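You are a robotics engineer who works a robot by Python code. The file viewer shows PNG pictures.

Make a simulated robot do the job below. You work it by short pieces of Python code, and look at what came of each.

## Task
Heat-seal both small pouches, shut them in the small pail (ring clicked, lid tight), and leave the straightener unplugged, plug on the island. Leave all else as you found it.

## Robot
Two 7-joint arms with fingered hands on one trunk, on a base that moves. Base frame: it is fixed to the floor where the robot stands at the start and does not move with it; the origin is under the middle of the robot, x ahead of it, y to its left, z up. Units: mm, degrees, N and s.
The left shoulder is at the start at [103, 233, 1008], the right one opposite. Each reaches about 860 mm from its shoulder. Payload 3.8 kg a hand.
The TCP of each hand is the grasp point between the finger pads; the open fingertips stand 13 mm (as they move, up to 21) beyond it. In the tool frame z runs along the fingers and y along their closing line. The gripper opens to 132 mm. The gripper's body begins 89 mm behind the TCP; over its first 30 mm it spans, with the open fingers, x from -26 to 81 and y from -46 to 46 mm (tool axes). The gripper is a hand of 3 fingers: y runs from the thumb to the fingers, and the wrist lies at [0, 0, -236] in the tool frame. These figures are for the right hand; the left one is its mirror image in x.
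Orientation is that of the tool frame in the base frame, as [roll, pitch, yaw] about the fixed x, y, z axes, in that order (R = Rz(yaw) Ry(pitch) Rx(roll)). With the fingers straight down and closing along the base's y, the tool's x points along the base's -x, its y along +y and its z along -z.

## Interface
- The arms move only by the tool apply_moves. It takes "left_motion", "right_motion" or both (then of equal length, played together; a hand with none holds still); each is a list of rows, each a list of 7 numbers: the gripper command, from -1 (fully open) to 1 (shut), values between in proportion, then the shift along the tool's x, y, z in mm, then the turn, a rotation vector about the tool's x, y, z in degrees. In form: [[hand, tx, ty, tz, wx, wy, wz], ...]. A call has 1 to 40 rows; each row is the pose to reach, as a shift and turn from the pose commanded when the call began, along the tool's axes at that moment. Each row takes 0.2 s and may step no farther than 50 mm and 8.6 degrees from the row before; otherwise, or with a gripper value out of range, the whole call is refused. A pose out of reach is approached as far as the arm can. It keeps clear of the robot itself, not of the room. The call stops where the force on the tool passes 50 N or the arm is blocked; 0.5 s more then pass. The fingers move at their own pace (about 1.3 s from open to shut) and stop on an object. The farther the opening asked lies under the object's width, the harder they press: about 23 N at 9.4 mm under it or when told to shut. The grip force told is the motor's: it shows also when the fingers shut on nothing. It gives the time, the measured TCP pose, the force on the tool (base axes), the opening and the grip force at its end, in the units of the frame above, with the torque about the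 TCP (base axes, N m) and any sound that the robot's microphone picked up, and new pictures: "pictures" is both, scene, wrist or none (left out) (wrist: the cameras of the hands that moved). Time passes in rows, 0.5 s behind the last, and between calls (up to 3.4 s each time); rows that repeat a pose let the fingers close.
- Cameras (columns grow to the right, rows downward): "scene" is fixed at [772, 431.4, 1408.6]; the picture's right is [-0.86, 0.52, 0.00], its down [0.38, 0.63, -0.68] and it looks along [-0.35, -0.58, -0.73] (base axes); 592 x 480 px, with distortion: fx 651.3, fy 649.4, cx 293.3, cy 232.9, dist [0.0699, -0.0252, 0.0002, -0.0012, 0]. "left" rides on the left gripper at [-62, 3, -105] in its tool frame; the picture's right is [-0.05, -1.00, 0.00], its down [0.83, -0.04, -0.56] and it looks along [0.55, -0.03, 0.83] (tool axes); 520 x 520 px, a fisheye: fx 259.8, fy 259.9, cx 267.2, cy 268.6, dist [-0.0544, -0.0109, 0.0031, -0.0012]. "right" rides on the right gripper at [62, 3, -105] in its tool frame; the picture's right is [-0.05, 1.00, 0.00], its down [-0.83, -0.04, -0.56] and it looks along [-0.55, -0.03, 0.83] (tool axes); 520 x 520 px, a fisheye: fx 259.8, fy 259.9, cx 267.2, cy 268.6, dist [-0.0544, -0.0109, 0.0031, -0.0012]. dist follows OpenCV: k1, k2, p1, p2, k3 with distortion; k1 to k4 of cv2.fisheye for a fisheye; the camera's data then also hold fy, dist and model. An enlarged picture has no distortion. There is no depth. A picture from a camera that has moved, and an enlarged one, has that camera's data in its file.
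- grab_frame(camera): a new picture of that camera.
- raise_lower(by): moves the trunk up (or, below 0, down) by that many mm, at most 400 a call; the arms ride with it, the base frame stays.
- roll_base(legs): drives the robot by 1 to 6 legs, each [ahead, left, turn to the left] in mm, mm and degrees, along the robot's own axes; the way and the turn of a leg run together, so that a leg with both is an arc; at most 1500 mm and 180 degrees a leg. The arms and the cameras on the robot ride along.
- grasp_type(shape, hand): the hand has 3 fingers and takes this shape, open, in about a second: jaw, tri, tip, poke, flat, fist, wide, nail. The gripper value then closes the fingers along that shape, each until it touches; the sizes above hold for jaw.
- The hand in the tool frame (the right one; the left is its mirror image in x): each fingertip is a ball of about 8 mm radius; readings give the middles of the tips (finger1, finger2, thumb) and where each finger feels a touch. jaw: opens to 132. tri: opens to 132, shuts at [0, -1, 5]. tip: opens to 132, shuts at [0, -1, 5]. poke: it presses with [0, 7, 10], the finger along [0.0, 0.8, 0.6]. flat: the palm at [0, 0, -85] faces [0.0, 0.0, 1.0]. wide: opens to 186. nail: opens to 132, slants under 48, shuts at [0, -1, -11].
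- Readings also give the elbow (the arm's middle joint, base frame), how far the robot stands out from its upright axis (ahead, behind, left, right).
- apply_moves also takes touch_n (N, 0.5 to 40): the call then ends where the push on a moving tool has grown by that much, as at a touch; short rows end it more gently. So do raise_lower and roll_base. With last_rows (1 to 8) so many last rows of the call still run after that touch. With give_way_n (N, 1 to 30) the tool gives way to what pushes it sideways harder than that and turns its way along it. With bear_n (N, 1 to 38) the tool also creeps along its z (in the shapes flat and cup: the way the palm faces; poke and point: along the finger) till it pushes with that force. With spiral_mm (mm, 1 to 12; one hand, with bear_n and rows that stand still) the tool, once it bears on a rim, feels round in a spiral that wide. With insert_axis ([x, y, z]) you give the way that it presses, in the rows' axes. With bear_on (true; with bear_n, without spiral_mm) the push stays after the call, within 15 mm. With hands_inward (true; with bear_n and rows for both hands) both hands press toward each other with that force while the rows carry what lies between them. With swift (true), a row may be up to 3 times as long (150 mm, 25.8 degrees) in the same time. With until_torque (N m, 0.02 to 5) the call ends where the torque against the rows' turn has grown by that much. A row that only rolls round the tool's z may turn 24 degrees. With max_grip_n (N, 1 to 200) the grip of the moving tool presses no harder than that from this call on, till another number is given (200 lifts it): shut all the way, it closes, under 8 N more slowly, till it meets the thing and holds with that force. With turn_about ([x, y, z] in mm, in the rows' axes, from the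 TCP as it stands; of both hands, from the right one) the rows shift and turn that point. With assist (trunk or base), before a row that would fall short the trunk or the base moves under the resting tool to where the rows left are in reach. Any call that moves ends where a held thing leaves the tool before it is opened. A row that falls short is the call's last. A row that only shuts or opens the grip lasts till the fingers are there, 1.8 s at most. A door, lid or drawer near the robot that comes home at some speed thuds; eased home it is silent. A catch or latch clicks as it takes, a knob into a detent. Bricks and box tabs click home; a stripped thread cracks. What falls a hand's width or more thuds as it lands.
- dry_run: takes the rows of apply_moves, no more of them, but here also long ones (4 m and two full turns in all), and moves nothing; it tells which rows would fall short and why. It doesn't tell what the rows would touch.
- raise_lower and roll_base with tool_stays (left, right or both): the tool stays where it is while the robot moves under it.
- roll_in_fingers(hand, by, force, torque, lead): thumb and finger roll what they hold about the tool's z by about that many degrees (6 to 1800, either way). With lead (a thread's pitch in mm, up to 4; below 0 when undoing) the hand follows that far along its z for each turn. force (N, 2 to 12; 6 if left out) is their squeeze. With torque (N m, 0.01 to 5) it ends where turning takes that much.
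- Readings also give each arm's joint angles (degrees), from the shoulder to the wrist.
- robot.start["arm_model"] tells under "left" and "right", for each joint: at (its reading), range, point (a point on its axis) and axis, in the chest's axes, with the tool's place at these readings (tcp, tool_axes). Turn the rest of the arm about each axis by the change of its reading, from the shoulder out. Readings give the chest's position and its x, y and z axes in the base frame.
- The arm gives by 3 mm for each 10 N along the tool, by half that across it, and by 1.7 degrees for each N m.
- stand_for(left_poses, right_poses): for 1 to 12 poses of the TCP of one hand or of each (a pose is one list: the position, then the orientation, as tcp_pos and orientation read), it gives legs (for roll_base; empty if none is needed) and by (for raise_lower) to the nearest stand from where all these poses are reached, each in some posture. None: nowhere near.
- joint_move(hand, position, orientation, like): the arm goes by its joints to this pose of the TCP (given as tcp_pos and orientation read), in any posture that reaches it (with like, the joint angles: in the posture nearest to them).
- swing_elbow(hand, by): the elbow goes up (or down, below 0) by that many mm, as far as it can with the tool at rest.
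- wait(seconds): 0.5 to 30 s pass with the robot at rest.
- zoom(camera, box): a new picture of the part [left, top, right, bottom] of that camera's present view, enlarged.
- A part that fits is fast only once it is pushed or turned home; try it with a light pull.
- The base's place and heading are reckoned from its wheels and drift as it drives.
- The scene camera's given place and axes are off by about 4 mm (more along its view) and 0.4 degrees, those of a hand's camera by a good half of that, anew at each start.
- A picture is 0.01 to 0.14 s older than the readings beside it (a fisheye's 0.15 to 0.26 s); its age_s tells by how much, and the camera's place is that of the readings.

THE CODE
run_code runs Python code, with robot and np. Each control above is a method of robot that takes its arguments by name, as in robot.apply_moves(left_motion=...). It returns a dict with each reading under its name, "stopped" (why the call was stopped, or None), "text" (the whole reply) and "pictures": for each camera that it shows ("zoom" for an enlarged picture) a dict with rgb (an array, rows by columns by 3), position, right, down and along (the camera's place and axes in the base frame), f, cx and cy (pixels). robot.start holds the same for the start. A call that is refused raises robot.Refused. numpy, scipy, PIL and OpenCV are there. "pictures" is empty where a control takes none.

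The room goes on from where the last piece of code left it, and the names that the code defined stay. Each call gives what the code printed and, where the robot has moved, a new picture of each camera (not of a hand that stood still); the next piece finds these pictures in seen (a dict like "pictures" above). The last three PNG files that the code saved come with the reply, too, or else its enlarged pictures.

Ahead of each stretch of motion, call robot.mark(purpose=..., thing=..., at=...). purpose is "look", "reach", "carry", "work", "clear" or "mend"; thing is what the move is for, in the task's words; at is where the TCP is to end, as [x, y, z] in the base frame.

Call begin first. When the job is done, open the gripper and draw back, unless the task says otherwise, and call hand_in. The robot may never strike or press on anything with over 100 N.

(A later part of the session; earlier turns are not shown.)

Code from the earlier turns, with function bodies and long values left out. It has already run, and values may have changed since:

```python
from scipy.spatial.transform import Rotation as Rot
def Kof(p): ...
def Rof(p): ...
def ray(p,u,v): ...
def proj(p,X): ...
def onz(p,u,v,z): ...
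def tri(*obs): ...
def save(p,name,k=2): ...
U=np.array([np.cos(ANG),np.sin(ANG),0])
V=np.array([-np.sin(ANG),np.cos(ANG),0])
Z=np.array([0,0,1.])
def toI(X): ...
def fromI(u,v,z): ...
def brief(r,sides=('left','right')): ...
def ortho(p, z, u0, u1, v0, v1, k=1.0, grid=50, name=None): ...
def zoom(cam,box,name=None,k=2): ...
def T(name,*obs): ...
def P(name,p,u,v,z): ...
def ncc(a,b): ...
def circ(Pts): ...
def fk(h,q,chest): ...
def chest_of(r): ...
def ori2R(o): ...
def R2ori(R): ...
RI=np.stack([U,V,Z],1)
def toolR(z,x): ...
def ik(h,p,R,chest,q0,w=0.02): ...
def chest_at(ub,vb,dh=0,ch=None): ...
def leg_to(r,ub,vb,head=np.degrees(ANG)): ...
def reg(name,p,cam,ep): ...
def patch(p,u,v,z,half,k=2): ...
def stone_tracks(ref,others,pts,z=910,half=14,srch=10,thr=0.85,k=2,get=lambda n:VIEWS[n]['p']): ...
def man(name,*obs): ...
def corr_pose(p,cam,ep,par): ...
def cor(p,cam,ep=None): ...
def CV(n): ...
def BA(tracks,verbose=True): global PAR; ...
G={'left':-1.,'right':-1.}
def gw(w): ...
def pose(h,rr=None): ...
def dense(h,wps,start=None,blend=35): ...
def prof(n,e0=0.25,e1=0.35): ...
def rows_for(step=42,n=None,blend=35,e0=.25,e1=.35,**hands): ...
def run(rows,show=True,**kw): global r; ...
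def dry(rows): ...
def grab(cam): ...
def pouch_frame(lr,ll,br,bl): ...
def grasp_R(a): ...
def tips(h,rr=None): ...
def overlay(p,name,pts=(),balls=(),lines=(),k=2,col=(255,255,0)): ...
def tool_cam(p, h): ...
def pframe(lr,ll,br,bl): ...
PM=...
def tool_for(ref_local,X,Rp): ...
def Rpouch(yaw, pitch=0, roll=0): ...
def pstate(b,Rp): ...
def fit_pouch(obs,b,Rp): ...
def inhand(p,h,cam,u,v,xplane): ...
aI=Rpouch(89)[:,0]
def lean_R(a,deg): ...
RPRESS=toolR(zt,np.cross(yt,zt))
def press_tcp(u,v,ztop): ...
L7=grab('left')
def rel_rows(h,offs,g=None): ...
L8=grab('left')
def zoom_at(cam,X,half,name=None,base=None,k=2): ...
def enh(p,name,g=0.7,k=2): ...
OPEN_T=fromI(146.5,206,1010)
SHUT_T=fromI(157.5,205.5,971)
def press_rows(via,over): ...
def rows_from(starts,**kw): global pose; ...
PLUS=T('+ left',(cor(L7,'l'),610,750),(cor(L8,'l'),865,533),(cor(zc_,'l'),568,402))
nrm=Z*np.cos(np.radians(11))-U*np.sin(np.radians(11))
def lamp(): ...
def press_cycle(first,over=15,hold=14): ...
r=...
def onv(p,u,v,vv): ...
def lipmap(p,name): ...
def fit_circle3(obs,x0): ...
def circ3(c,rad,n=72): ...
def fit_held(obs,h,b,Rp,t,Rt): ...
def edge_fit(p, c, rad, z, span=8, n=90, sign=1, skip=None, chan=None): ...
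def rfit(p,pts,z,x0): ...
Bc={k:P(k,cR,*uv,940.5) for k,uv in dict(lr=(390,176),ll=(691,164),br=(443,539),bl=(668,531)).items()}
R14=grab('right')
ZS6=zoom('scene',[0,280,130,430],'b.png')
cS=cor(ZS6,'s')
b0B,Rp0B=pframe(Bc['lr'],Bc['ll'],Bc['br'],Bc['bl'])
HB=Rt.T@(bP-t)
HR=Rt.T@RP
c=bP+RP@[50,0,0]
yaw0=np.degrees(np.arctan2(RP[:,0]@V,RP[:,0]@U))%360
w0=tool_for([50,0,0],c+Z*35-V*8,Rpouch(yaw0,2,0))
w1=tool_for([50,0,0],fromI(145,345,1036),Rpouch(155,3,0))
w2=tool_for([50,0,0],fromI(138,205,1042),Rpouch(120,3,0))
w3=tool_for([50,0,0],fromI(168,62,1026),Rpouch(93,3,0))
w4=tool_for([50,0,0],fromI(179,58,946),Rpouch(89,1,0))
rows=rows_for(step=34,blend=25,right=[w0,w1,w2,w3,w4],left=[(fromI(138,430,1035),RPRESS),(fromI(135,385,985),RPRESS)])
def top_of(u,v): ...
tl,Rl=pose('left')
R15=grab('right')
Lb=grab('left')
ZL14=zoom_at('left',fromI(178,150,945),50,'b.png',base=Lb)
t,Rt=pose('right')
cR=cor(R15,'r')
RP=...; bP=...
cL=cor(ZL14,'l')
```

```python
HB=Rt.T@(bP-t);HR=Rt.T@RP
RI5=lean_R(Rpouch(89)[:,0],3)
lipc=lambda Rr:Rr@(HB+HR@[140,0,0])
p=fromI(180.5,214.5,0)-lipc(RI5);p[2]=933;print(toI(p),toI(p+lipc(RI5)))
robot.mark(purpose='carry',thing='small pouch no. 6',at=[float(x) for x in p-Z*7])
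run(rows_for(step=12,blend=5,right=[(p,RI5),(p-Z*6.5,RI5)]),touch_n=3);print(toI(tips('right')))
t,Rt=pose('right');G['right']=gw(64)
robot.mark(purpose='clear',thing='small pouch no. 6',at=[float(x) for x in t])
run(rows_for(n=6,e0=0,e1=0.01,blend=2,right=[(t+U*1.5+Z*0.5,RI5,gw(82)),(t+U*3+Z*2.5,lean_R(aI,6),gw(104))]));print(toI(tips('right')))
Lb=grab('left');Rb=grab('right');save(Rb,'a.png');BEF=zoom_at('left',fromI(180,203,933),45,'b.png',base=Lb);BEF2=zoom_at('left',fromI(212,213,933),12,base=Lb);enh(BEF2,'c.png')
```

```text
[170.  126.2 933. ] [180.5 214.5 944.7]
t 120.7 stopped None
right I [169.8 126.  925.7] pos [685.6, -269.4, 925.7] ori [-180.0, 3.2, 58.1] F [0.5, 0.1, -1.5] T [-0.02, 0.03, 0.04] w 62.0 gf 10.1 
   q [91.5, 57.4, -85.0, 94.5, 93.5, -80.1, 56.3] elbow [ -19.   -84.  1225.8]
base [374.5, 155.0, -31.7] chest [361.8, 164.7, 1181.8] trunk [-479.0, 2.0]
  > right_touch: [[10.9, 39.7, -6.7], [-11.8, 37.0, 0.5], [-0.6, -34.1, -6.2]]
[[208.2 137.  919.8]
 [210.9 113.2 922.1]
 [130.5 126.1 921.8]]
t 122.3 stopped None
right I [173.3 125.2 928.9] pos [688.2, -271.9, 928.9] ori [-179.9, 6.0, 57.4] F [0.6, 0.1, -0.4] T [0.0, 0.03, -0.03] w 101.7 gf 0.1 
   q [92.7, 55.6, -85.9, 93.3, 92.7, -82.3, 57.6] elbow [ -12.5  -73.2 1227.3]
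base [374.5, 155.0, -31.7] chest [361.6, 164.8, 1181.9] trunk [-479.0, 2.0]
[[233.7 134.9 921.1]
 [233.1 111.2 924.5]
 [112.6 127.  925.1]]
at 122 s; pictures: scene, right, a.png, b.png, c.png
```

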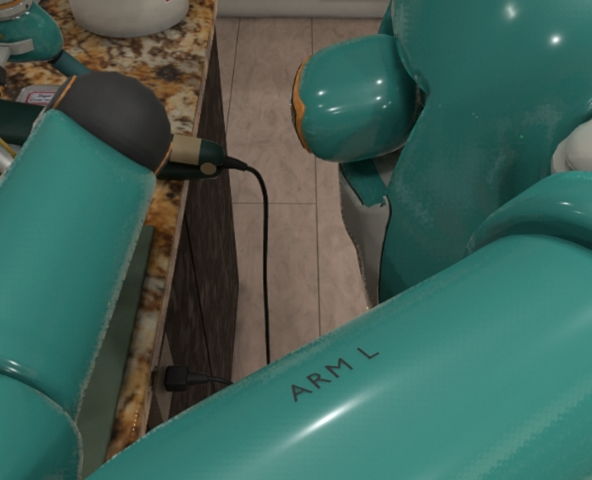

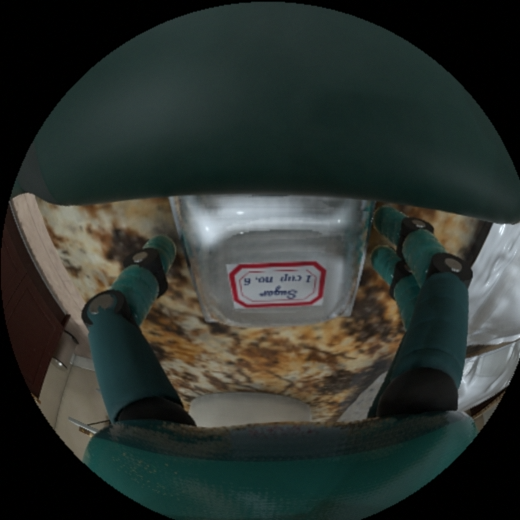

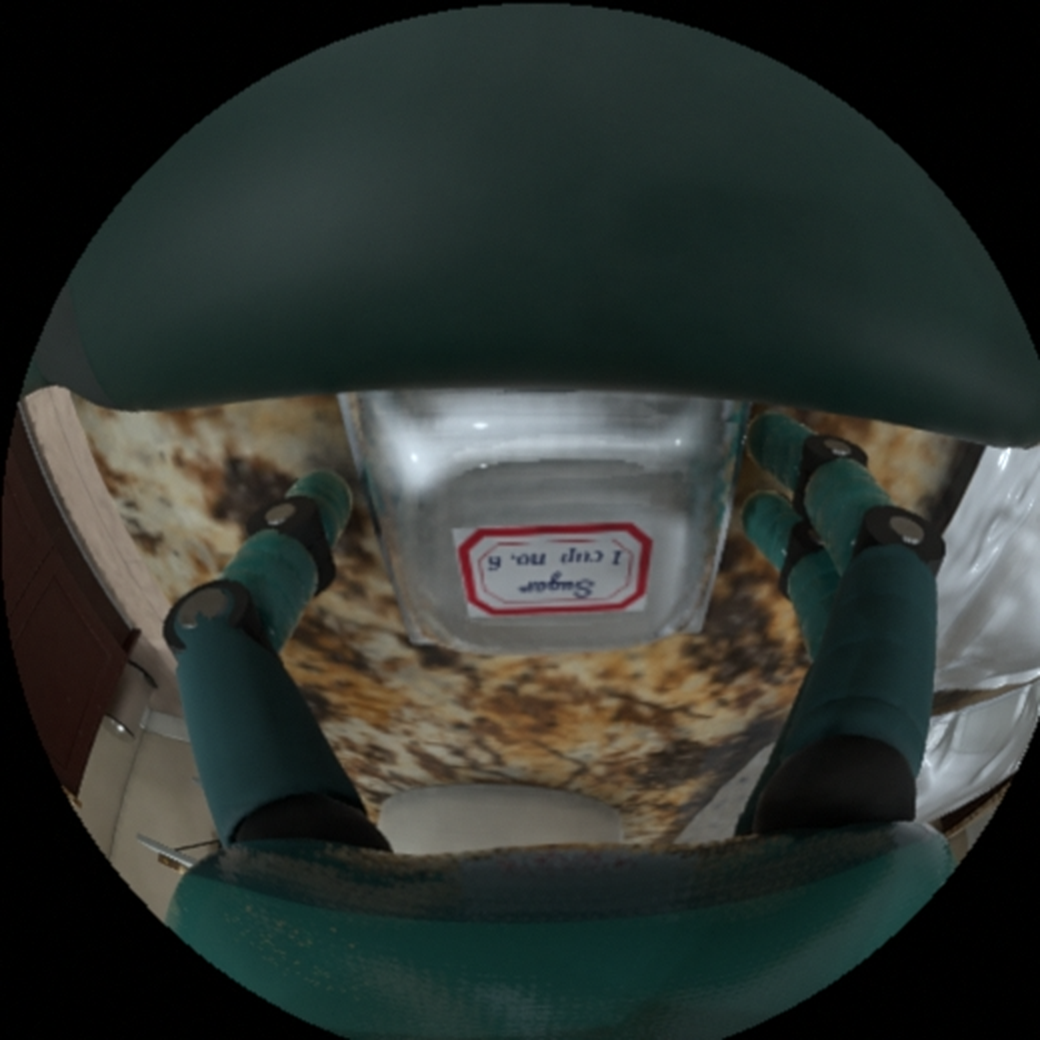

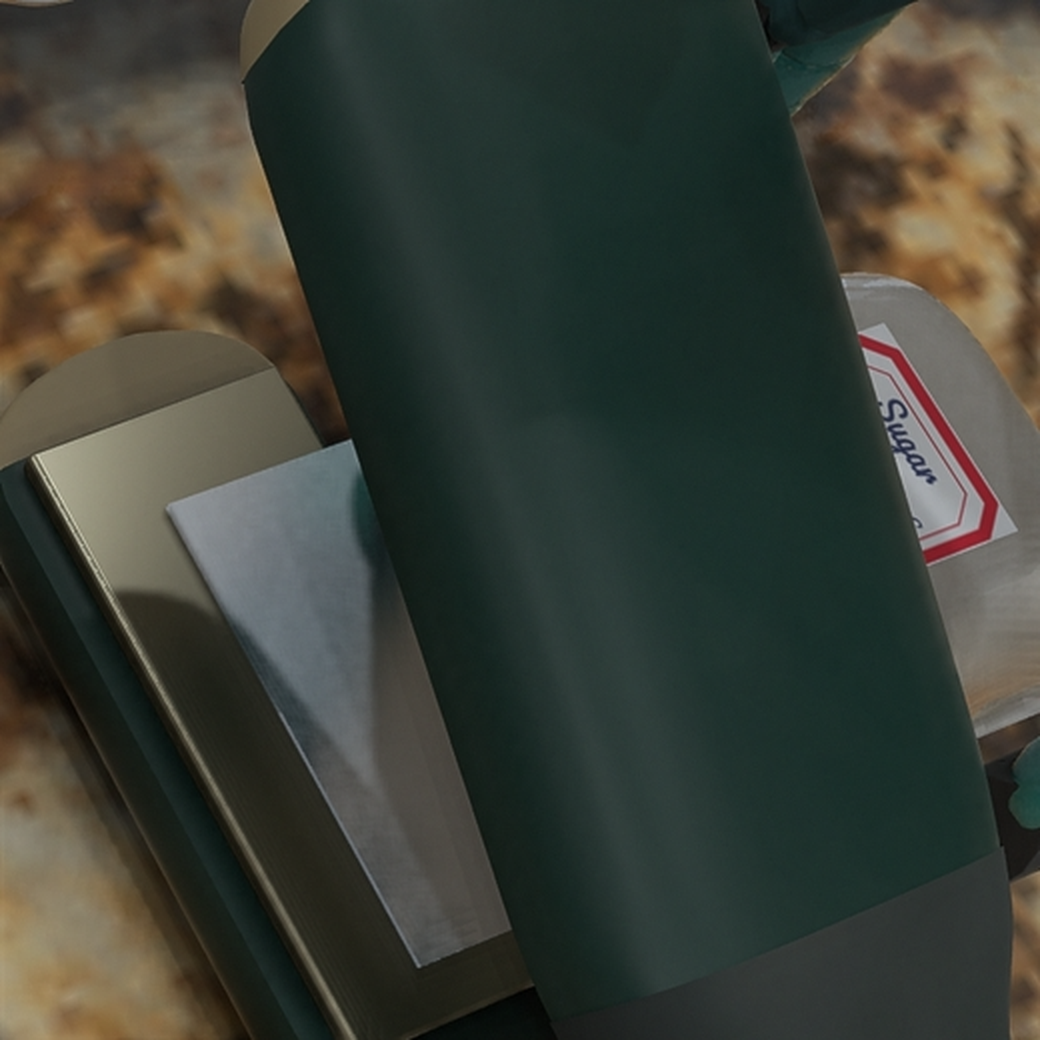

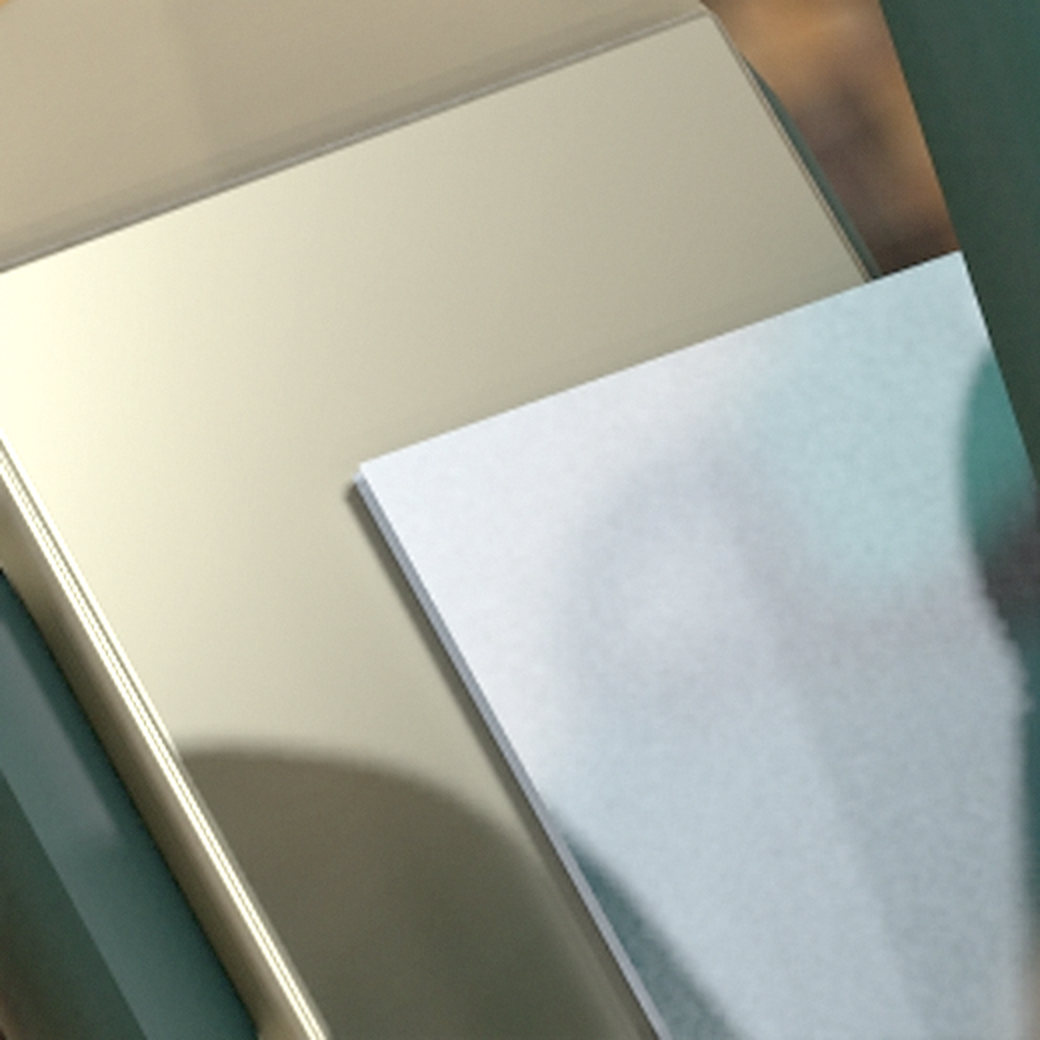

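```python
cz=cor(BEF,'l');P('lip far',cz,167,503,933);P('lip near',cz,419,967,933);P('plate far l',cz,36,456,931.5)
robot.mark(purpose='work',thing='straightener',at=[float(x) for x in SHUT_T])
run(press_rows([],23));T_PRESS=r['time_s']-1.1;CM=SHUT_T+(-Z+U*0.2)*23;print('F(I)',RI.T@r['left_contact_force'],toI(tips('left')))
save(grab('right'),'c.png')
r=robot.wait(seconds=6.8);print(r['time_s']-T_PRESS,RI.T@r['left_contact_force'],[l for l in r['text'].splitlines() if 'heard' in l or 'left_mean' in l])
robot.mark(purpose='clear',thing='straightener',at=[float(x) for x in fromI(134,384,987)])
run(rows_from({'left':(CM,RPRESS)},step=36,blend=15,e0=0.2,left=[(OPEN_T+Z*14,RPRESS),(fromI(140,270,1020),RPRESS),(fromI(134,384,987),RPRESS)]))
Lb=grab('left');AFT=zoom_at('left',fromI(180,203,933),45,'a.png',base=Lb);AFT2=zoom_at('left',fromI(212,213,933),12,base=Lb);enh(AFT2,'b.png')
```

```text
lip far [219.8 216.4 933. ]
lip near [130.8 219.8 933. ]
plate far l [237.4 231.4 931.5]
t 125.9 stopped None
left I [163.8 206.4 964.5] pos [722.3, -197.6, 964.5] ori [-179.1, 42.4, 122.8] F [3.8, 6.1, 35.8] T [0.15, 0.45, -0.08] w 0.2 gf 22.7 
   q [91.6, 25.1, -79.5, 104.1, -137.0, 72.4, -9.7] elbow [  32.9  575.7 1171.6]
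base [374.6, 155.0, -31.7] chest [360.7, 167.4, 1182.0] trunk [-479.0, 2.0]
  > left_touch: [-, [12.2, -8.1, 2.4], -]
  > heard: click
F(I) [ 0.1  7.2 35.8] [[174.4 203.5 969.3]
 [150.6 204.9 959.9]
 [163.4 206.3 964.2]]
7.899999999999977 [ 1.2  6.8 31.9] ['left_mean force: [4.26, 5.48, 32.91]']
t 135.1 stopped None
left I [134.3 383.1 987.7] pos [788.9, -31.3, 987.7] ori [179.9, 41.7, 122.1] F [-0.6, -0.3, -0.2] T [0.02, 0.01, -0.04] w 0.2 gf 23.2 
   q [85.8, 58.1, -76.9, 132.3, -134.2, 68.9, -13.6] elbow [ -22.5  750.5 1202.5]
base [374.5, 155.0, -31.7] chest [363.0, 164.6, 1180.8] trunk [-479.0, 2.0]
at 135 s; pictures: scene, c.png, a.png, b.png
```

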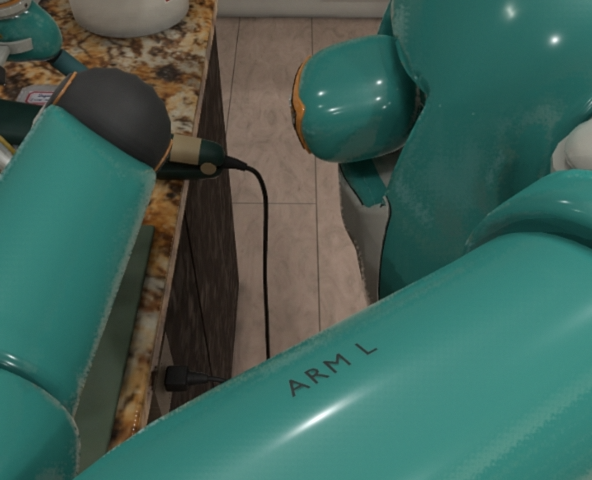

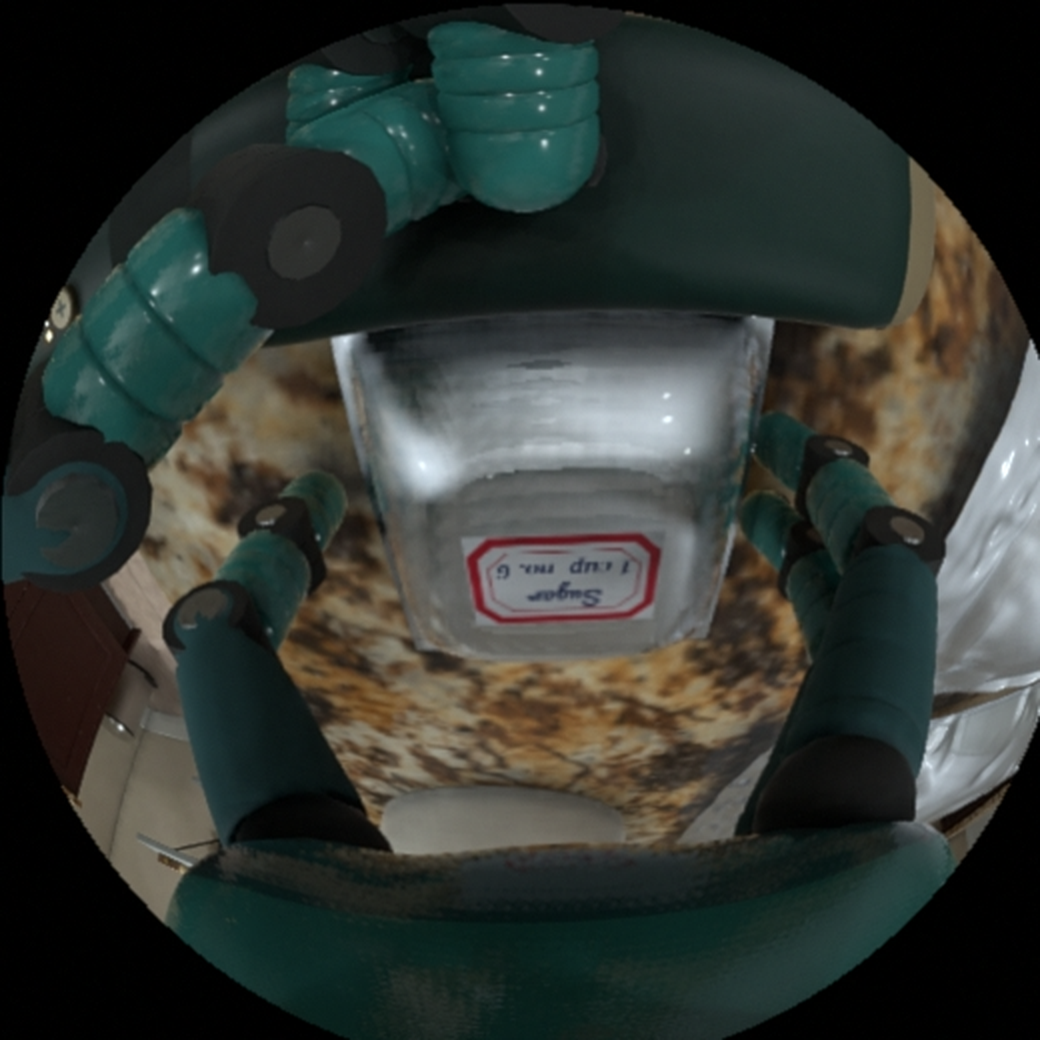

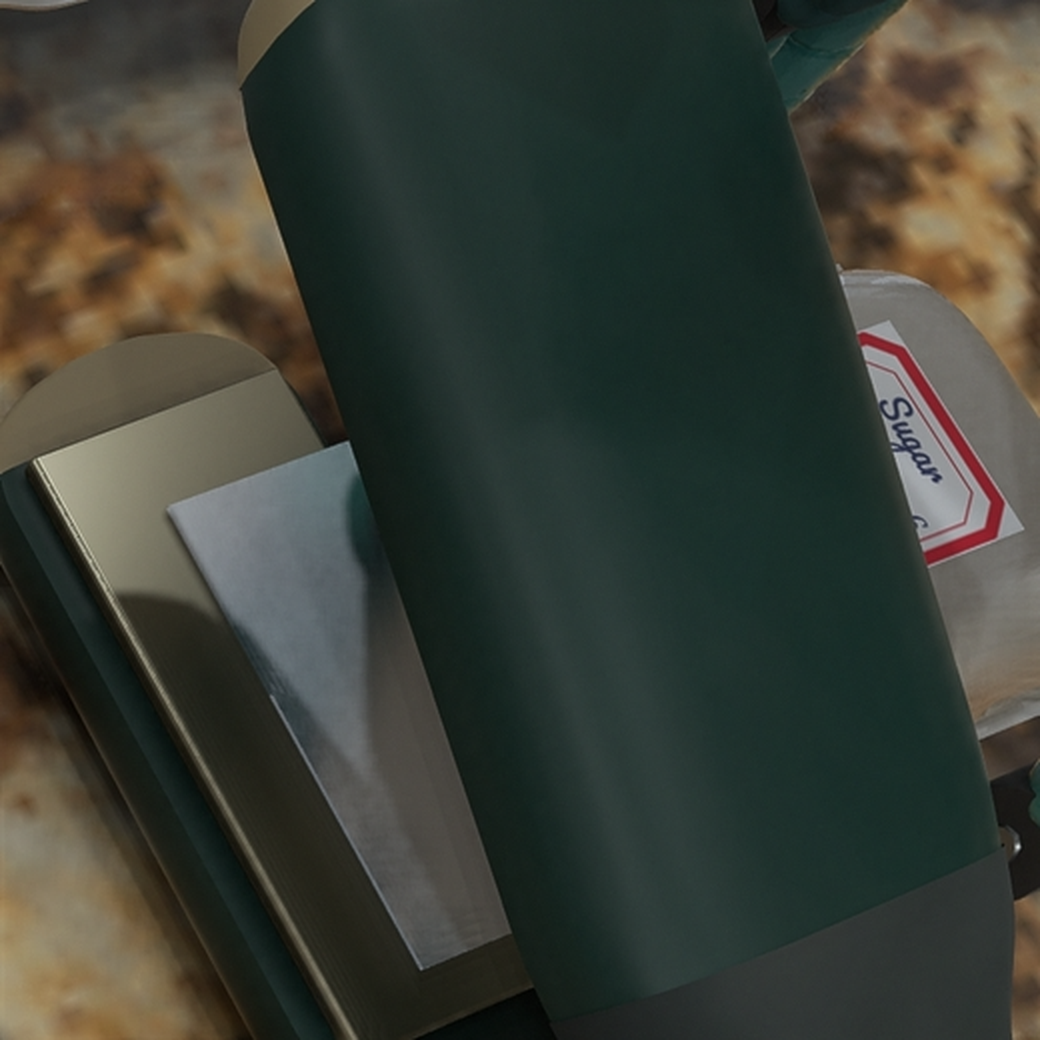

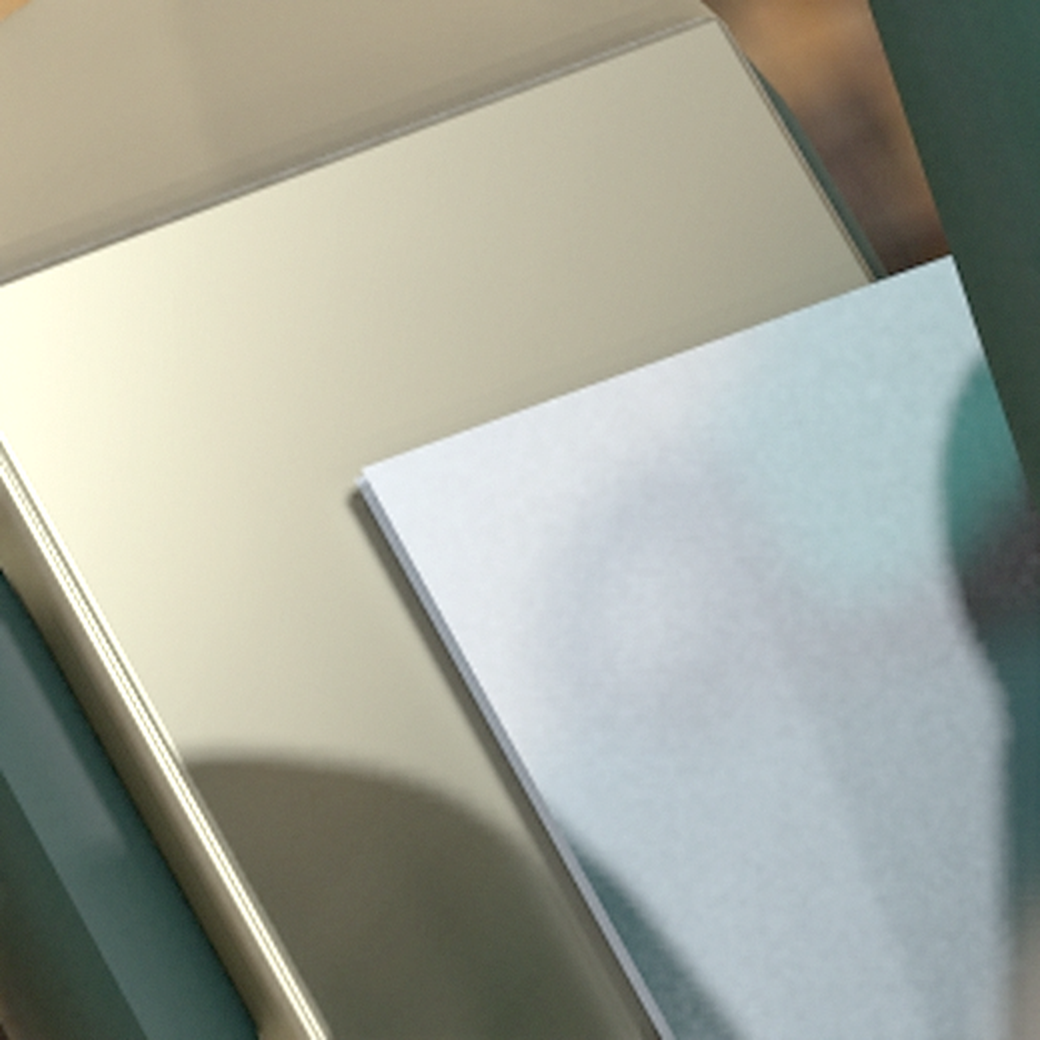

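```python
rows=press_rows([],21);rows['left_motion']+=[rows['left_motion'][-1]]*12;CM=SHUT_T+(-Z+U*0.2)*21
robot.mark(purpose='work',thing='straightener',at=[float(x) for x in SHUT_T])
run(rows);print('F(I)',RI.T@r['left_contact_force'])
PB=fromI(70.7,208.5,1002.1)
robot.mark(purpose='reach',thing='straightener heat button',at=[float(x) for x in PB-nrm*14])
run(rows_from({'left':(CM,RPRESS)},step=30,blend=12,e0=0.2,left=[(OPEN_T+Z*12,RPRESS),(PB+Z*6+U*15,RPRESS),(PB,RPRESS)]));print(r['left_fingertips'],toI(tips('left')))
L11=grab('left');zd_=zoom_at('left',PLUS-U*10,60,base=L11)
OI=T('O/I',(cor(L7,'l'),636,810),(cor(L8,'l'),879,594))
overlay(cor(zd_,'l'),'a.png',[PLUS,OI,tips('left')[1]-nrm*20],[(x,8) for x in tips('left')])
```

```text
t 140.9 stopped None
left I [161.6 209.1 963.9] pos [721.8, -194.2, 963.9] ori [-179.2, 42.2, 122.7] F [2.6, 4.8, 28.8] T [0.11, 0.43, -0.09] w 0.2 gf 22.7 
   q [91.6, 25.3, -79.7, 104.3, -136.9, 72.3, -9.5] elbow [  32.9  577.6 1172.8]
base [374.5, 155.0, -31.7] chest [360.5, 167.0, 1181.9] trunk [-479.0, 2.0]
  > left_mean force: [3.1, 4.92, 29.92]
  > left_touch: [-, [13.0, -10.1, 0.2], -]
  > right_mean force: [0.0, 0.13, -0.02]
  > heard: click
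F(I) [-0.3  5.5 28.8]
t 142.9 stopped None
left I [  70.3  209.8 1001.2] pos [644.2, -146.1, 1001.2] ori [179.9, 42.0, 122.0] F [0.3, -0.4, -0.1] T [0.0, 0.03, -0.01] w 0.2 gf 23.2 
   q [97.1, 23.9, -77.5, 120.5, -133.4, 86.6, 2.7] elbow [  33.   560.9 1203.6]
base [374.5, 155.0, -31.7] chest [361.9, 164.7, 1182.0] trunk [-479.0, 2.0]
[[-11.8, 1.1, 4.1], [11.5, -7.2, -1.1], [0.7, 0.9, 0.3]] [[  81.1  205.7 1006.1]
 [  58.8  207.6  994.3]
 [  70.5  210.8 1000.5]]
O/I [ 38.8 211.9 965.9] [1.0, 1.0]
at 143 s; pictures: scene, left, a.png
```

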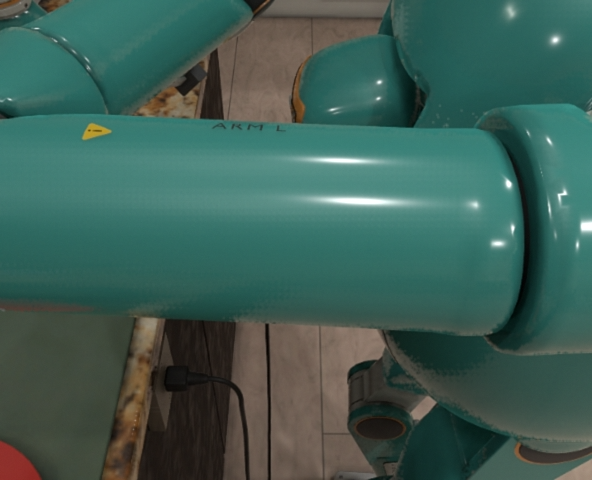

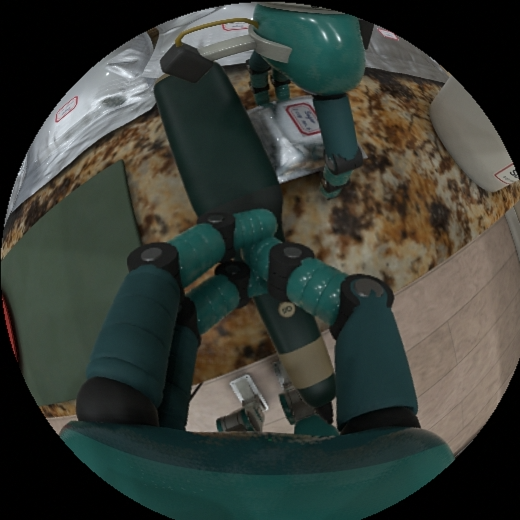

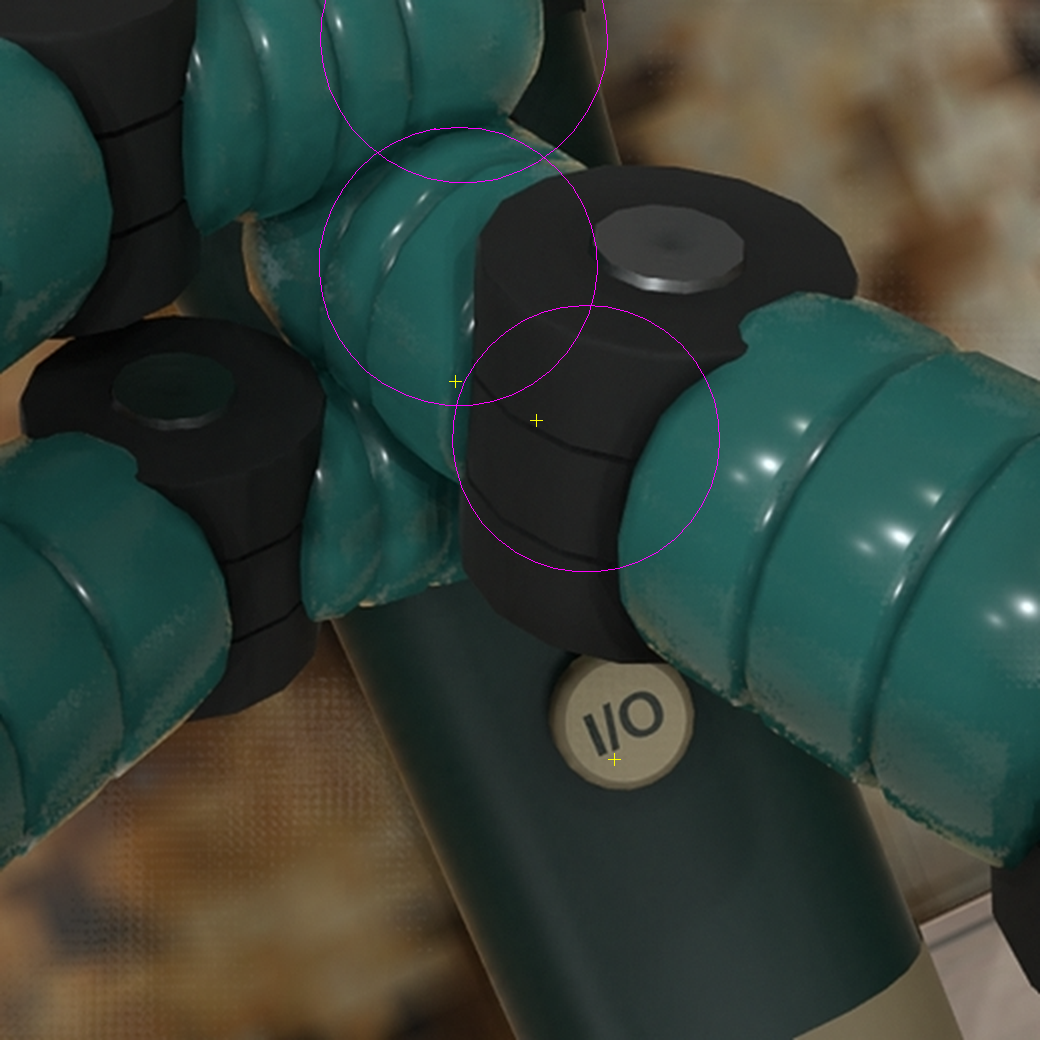

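```python
adj=U*4.5-V*1.3
ds=[6,12,16,19,21,22.5,22.5,16,9,9,15,19,21,22.5,22.5,15,6]
offs=[adj*(0.6 if i==0 else 1)-nrm*d for i,d in enumerate(ds)]
robot.mark(purpose='work',thing='straightener heat button',at=[float(x) for x in pose('left')[0]+offs[5]])
run(rel_rows('left',offs))
t,Rt=pose('left')
robot.mark(purpose='clear',thing='straightener heat button',at=[float(x) for x in fromI(125,300,1030)])
run(rows_for(step=32,blend=12,left=[(t+nrm*18+V*10,RPRESS),(fromI(125,300,1030),RPRESS)]))
Lb=grab('left');zd_=zoom_at('left',PLUS-U*12,30,'a.png',base=Lb,k=1)
```

```text
t 147.0 stopped None
left I [ 76.5 208.6 994. ] pos [648.8, -150.3, 994.0] ori [179.9, 41.8, 122.2] F [0.3, -0.3, 0.3] T [-0.01, -0.02, -0.04] w 0.2 gf 22.6 
   q [96.3, 23.7, -78.1, 119.4, -134.2, 85.7, 2.1] elbow [  35.5  558.9 1196.5]
base [374.5, 155.0, -31.7] chest [361.9, 164.7, 1182.0] trunk [-479.0, 2.0]
  > heard: click, click
t 148.5 stopped None
left I [ 125.9  300.3 1031.1] pos [738.7, -97.7, 1031.1] ori [179.9, 41.9, 122.0] F [0.0, -0.2, -0.2] T [0.05, -0.01, 0.02] w 0.2 gf 22.8 
   q [94.1, 43.4, -73.3, 125.9, -128.1, 78.5, -9.2] elbow [  18.5  664.3 1221. ]
base [374.5, 155.0, -31.7] chest [361.9, 164.6, 1182.0] trunk [-479.0, 2.0]
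at 149 s; pictures: scene, left, a.png
```

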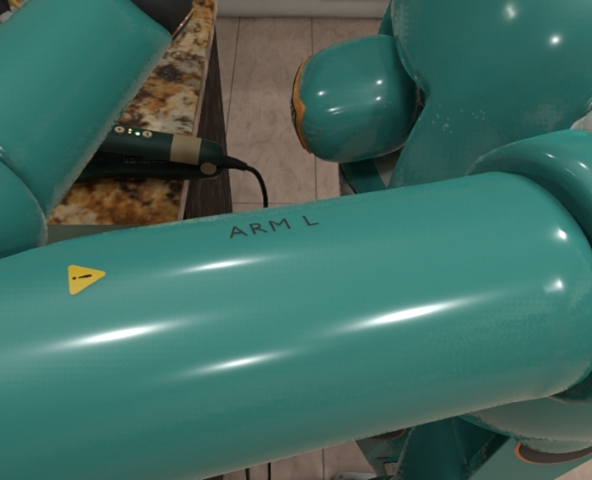

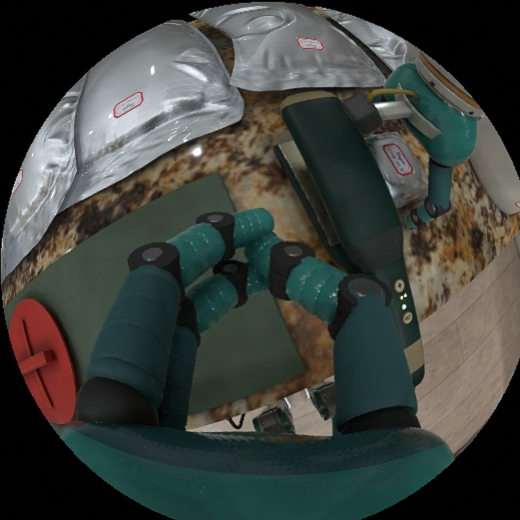

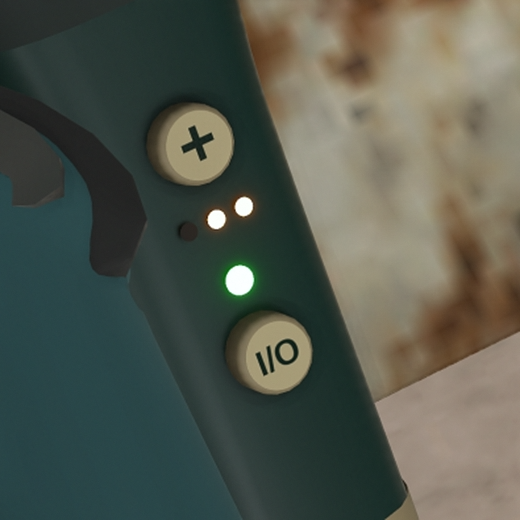

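```python
Rb=grab('right');cR=cor(Rb,'r');save(Rb,'c.png',1)
b1=P('bot near',cR,411,642,934);b2=P('bot far',cR,703,631,934)
gI=(b1+b2)/2+aI*55-U*1.5;gI[2]=927.5;RG=lean_R(aI,9);print(toI(gI))
robot.mark(purpose='reach',thing='small pouch no. 6',at=[float(x) for x in gI])
rows=rows_for(n=2,right=[(gI,RG,gw(94))]);rows['right_motion']+=[[1.]+rows['right_motion'][-1][1:]]*4
run(rows,max_grip_n=10);print(r['right_fingertips'])
if r['right_width']>45:
    t,Rt=pose('right')
    robot.mark(purpose='carry',thing='small pouch no. 6',at=[float(x) for x in fromI(120,-172,990)])
    run(rows_for(step=20,blend=8,right=[(t+Z*7-V*6,Rt),(t+Z*10-V*55,Rt),(t+Z*32-V*85-U*8,Rt)]));print(r['right_fingertips'])
R16=grab('right');save(R16,'a.png');zr_=zoom('right',[160,45,400,200],'b.png')
```

```text
bot near [131.5  79.5 934. ]
bot far [220.   75.9 934. ]
[175.2 132.7 927.5]
t 153.1 stopped None
right I [173.9 134.4 926.5] pos [693.5, -264.4, 926.5] ori [180.0, 9.3, 57.7] F [-0.1, 0.7, 0.8] T [0.04, 0.01, 0.03] w 71.6 gf 9.6 
   q [93.9, 52.6, -86.9, 91.9, 91.4, -84.5, 59.2] elbow [  -3.7  -57.3 1226.6]
base [374.5, 155.0, -31.7] chest [361.9, 164.6, 1182.0] trunk [-479.0, 2.0]
  > left_mean force: [0.11, -0.12, 0.06]
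  > right_mean force: [0.36, 0.14, 0.06]
  > right_touch: [[11.2, 45.4, -14.8], [-12.3, 42.1, -5.1], [0.1, -40.6, -1.3]]
[[11.9, 40.0, 5.0], [-12.2, 42.7, 6.0], [0.3, -45.9, 5.0]]
t 155.0 stopped None
right I [166.5  49.1 958.3] pos [642.8, -333.4, 958.3] ori [180.0, 9.2, 57.7] F [0.1, 0.2, -1.8] T [-0.02, -0.03, -0.03] w 62.6 gf 10.0 
   q [93.9, 65.7, -86.1, 96.4, 93.0, -85.5, 50.6] elbow [ -49.1 -117.2 1250. ]
base [374.5, 155.0, -31.7] chest [362.1, 164.4, 1181.9] trunk [-479.0, 2.0]
  > right_touch: [[11.0, 42.1, -17.2], [-11.8, 34.9, 2.0], [-0.8, -37.3, -1.0]]
[[12.4, 33.5, 4.7], [-11.9, 40.0, 5.1], [0.2, -42.5, 3.9]]
at 156 s; pictures: scene, right, c.png, a.png, b.png
```

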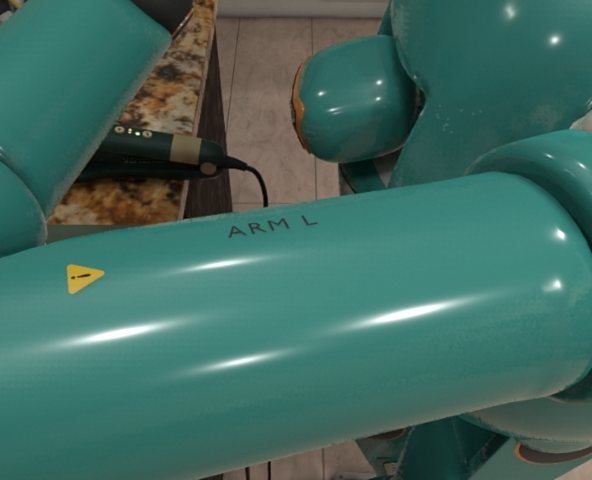

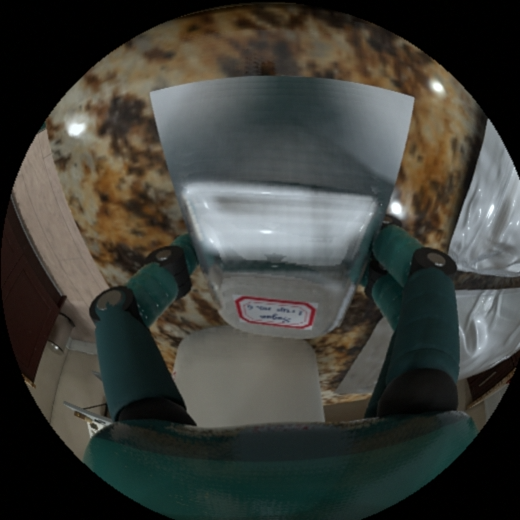

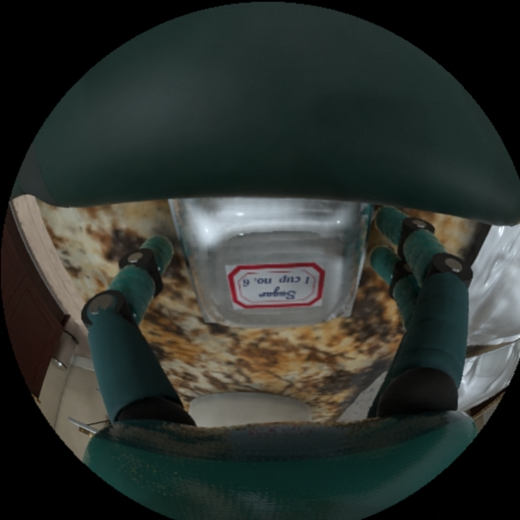

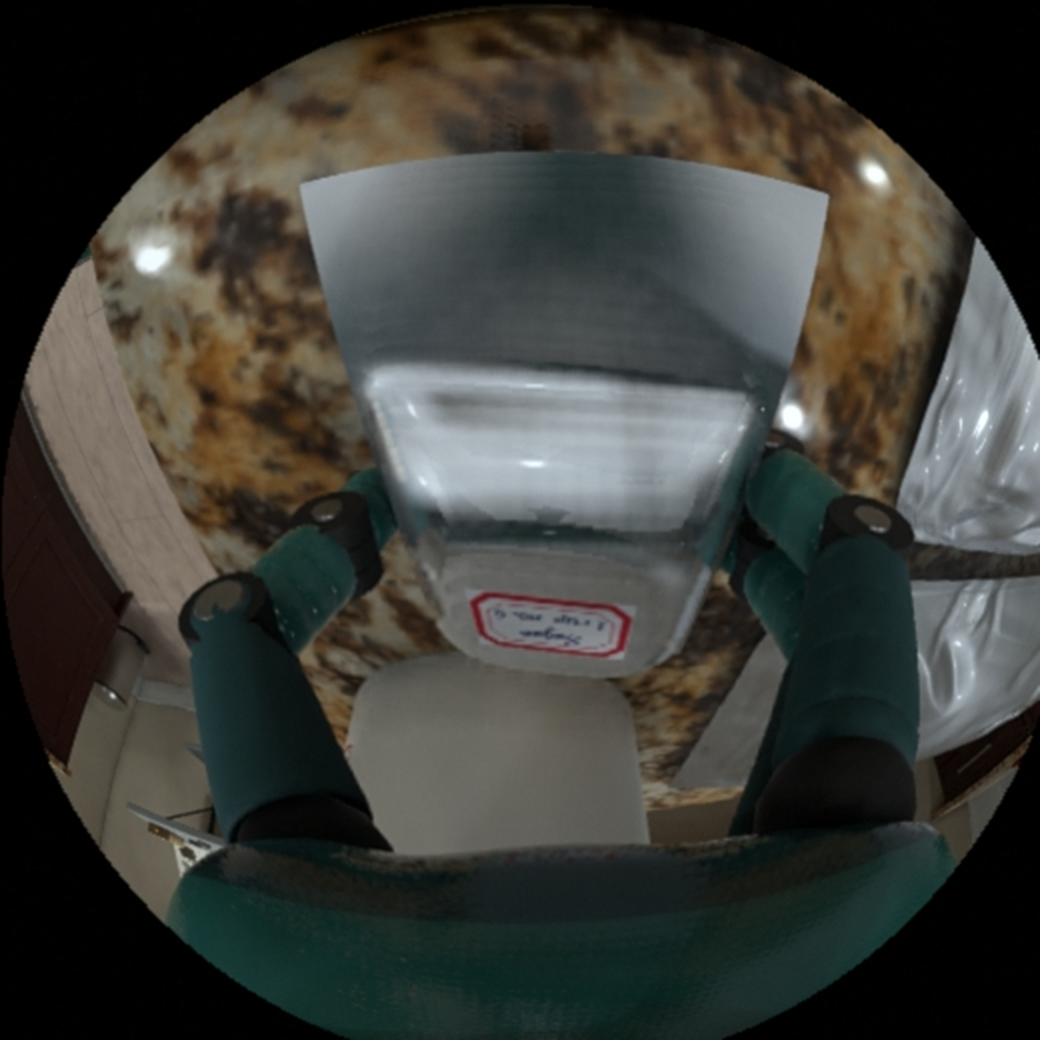

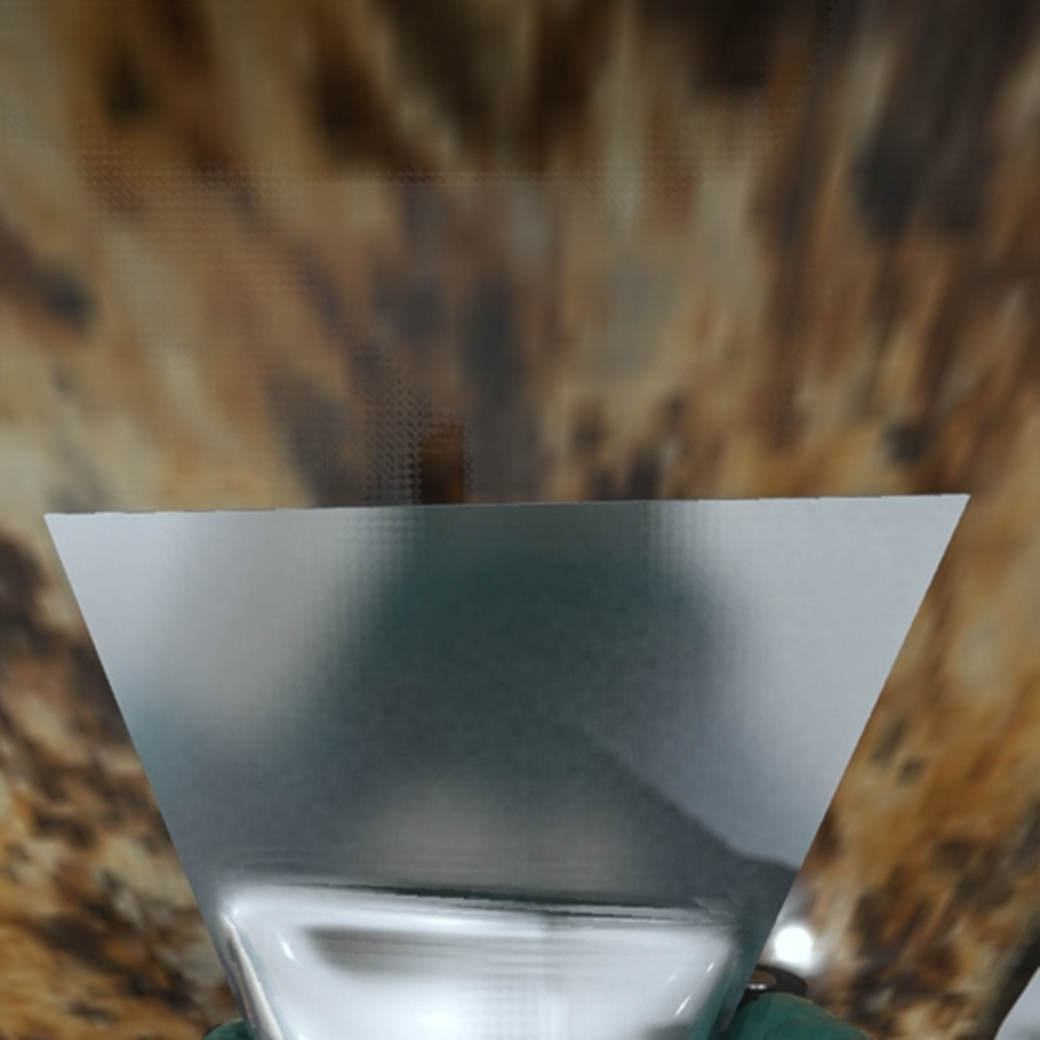

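```python
t,Rt=pose('right');cR=cor(R16,'r')
C=fit_held([(cR,'lr',300,185),(cR,'ll',829,195),(cR,'nr',465,588),(cR,'nl',637,606),(cR,'fr',475,643),(cR,'fl',625,660)],'right',t+Rt@HB,Rt@HR,t,Rt)
CH={k:Rt.T@(v-t) for k,v in C.items()}
RV=lean_R(aI,-2);cen=np.mean([CH[k] for k in('lr','ll','br','bl')],0)
pA=fromI(126,-162.5,0)-RV@cen;pA[2]=1105
print(toI(pA),{k:toI(pA+RV@CH[k]) for k in('lr','ll','br','bl')},[round(float(np.linalg.norm(toI(pA+RV@CH[k])[:2]-[126,-162.5])),1) for k in('lr','ll','br','bl')])
# ring size from the earlier left views
ringO=[(540,392),(440,402),(370,450),(338,545),(365,650),(450,770),(540,845),(895,868),(925,810),(915,700),(860,590),(770,490),(650,415)]
ringI=[(545,445),(460,460),(405,520),(392,590),(430,690),(520,790),(870,800),(880,710),(830,610),(750,525),(650,465)]
for z in (938,942,946): print(z,circ([toI(onz(CV('ZL4'),u/2,v/2,z)) for u,v in ringO]),circ([toI(onz(CV('ZL4'),u/2,v/2,z)) for u,v in ringI]))
print('base',circ([toI(onz(CV('ZL4'),u/2,v/2,917)) for u,v in [(620,384),(720,420),(820,490),(900,580),(950,680),(962,750),(940,820)]]))
RD=toolR([0,0,-1],[-1,0,0]);print(np.degrees(Rot.from_matrix(RPRESS.T@RD).magnitude()))
rows=rows_for(step=28,blend=25,right=[(fromI(155,38,1040),lean_R(aI,6)),(fromI(142,5,1110),lean_R(aI,3)),(pA,RV)],left=[(fromI(140,690,1075),RD,gw(60))]);dry(rows)
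```

```text
res [0.1 0.2 0.6 0.3 0.9 0.4] squeeze % -7.9
ypr [87.7  8.9 -8.4]
[ 120.3 -167.6 1105. ] {'lr': array([  87.7,  -92.8, 1135.9]), 'll': array([ 169.5, -100.8, 1147.9]), 'br': array([  82.5, -224.2, 1087.9]), 'bl': array([ 164.3, -232.2, 1099.9])} [79.5, 75.5, 75.5, 79.5]
938 (array([139.8, 818.2]), np.float64(96.3), np.float64(1.24)) (array([142.1, 818.4]), np.float64(79.8), np.float64(0.86))
942 (array([141.2, 815. ]), np.float64(95.1), np.float64(1.23)) (array([143.5, 815.3]), np.float64(78.9), np.float64(0.85))
946 (array([142.7, 811.9]), np.float64(93.9), np.float64(1.21)) (array([144.9, 812.2]), np.float64(77.9), np.float64(0.84))
base (array([137.3, 819.2]), np.float64(100.8), np.float64(0.74))
49.21480898061837
19 rows: every row is in reach
left fingertips at the last pose, as now bent (base frame): [[966.0, 223.0, 1069.0], [942.0, 229.0, 1073.0], [955.0, 227.0, 1072.0]]
right fingertips at the last pose, as now bent (base frame): [[527.0, -504.0, 1100.0], [519.0, -527.0, 1100.0], [456.0, -473.0, 1101.0]]
at 158 s; pictures: scene
```

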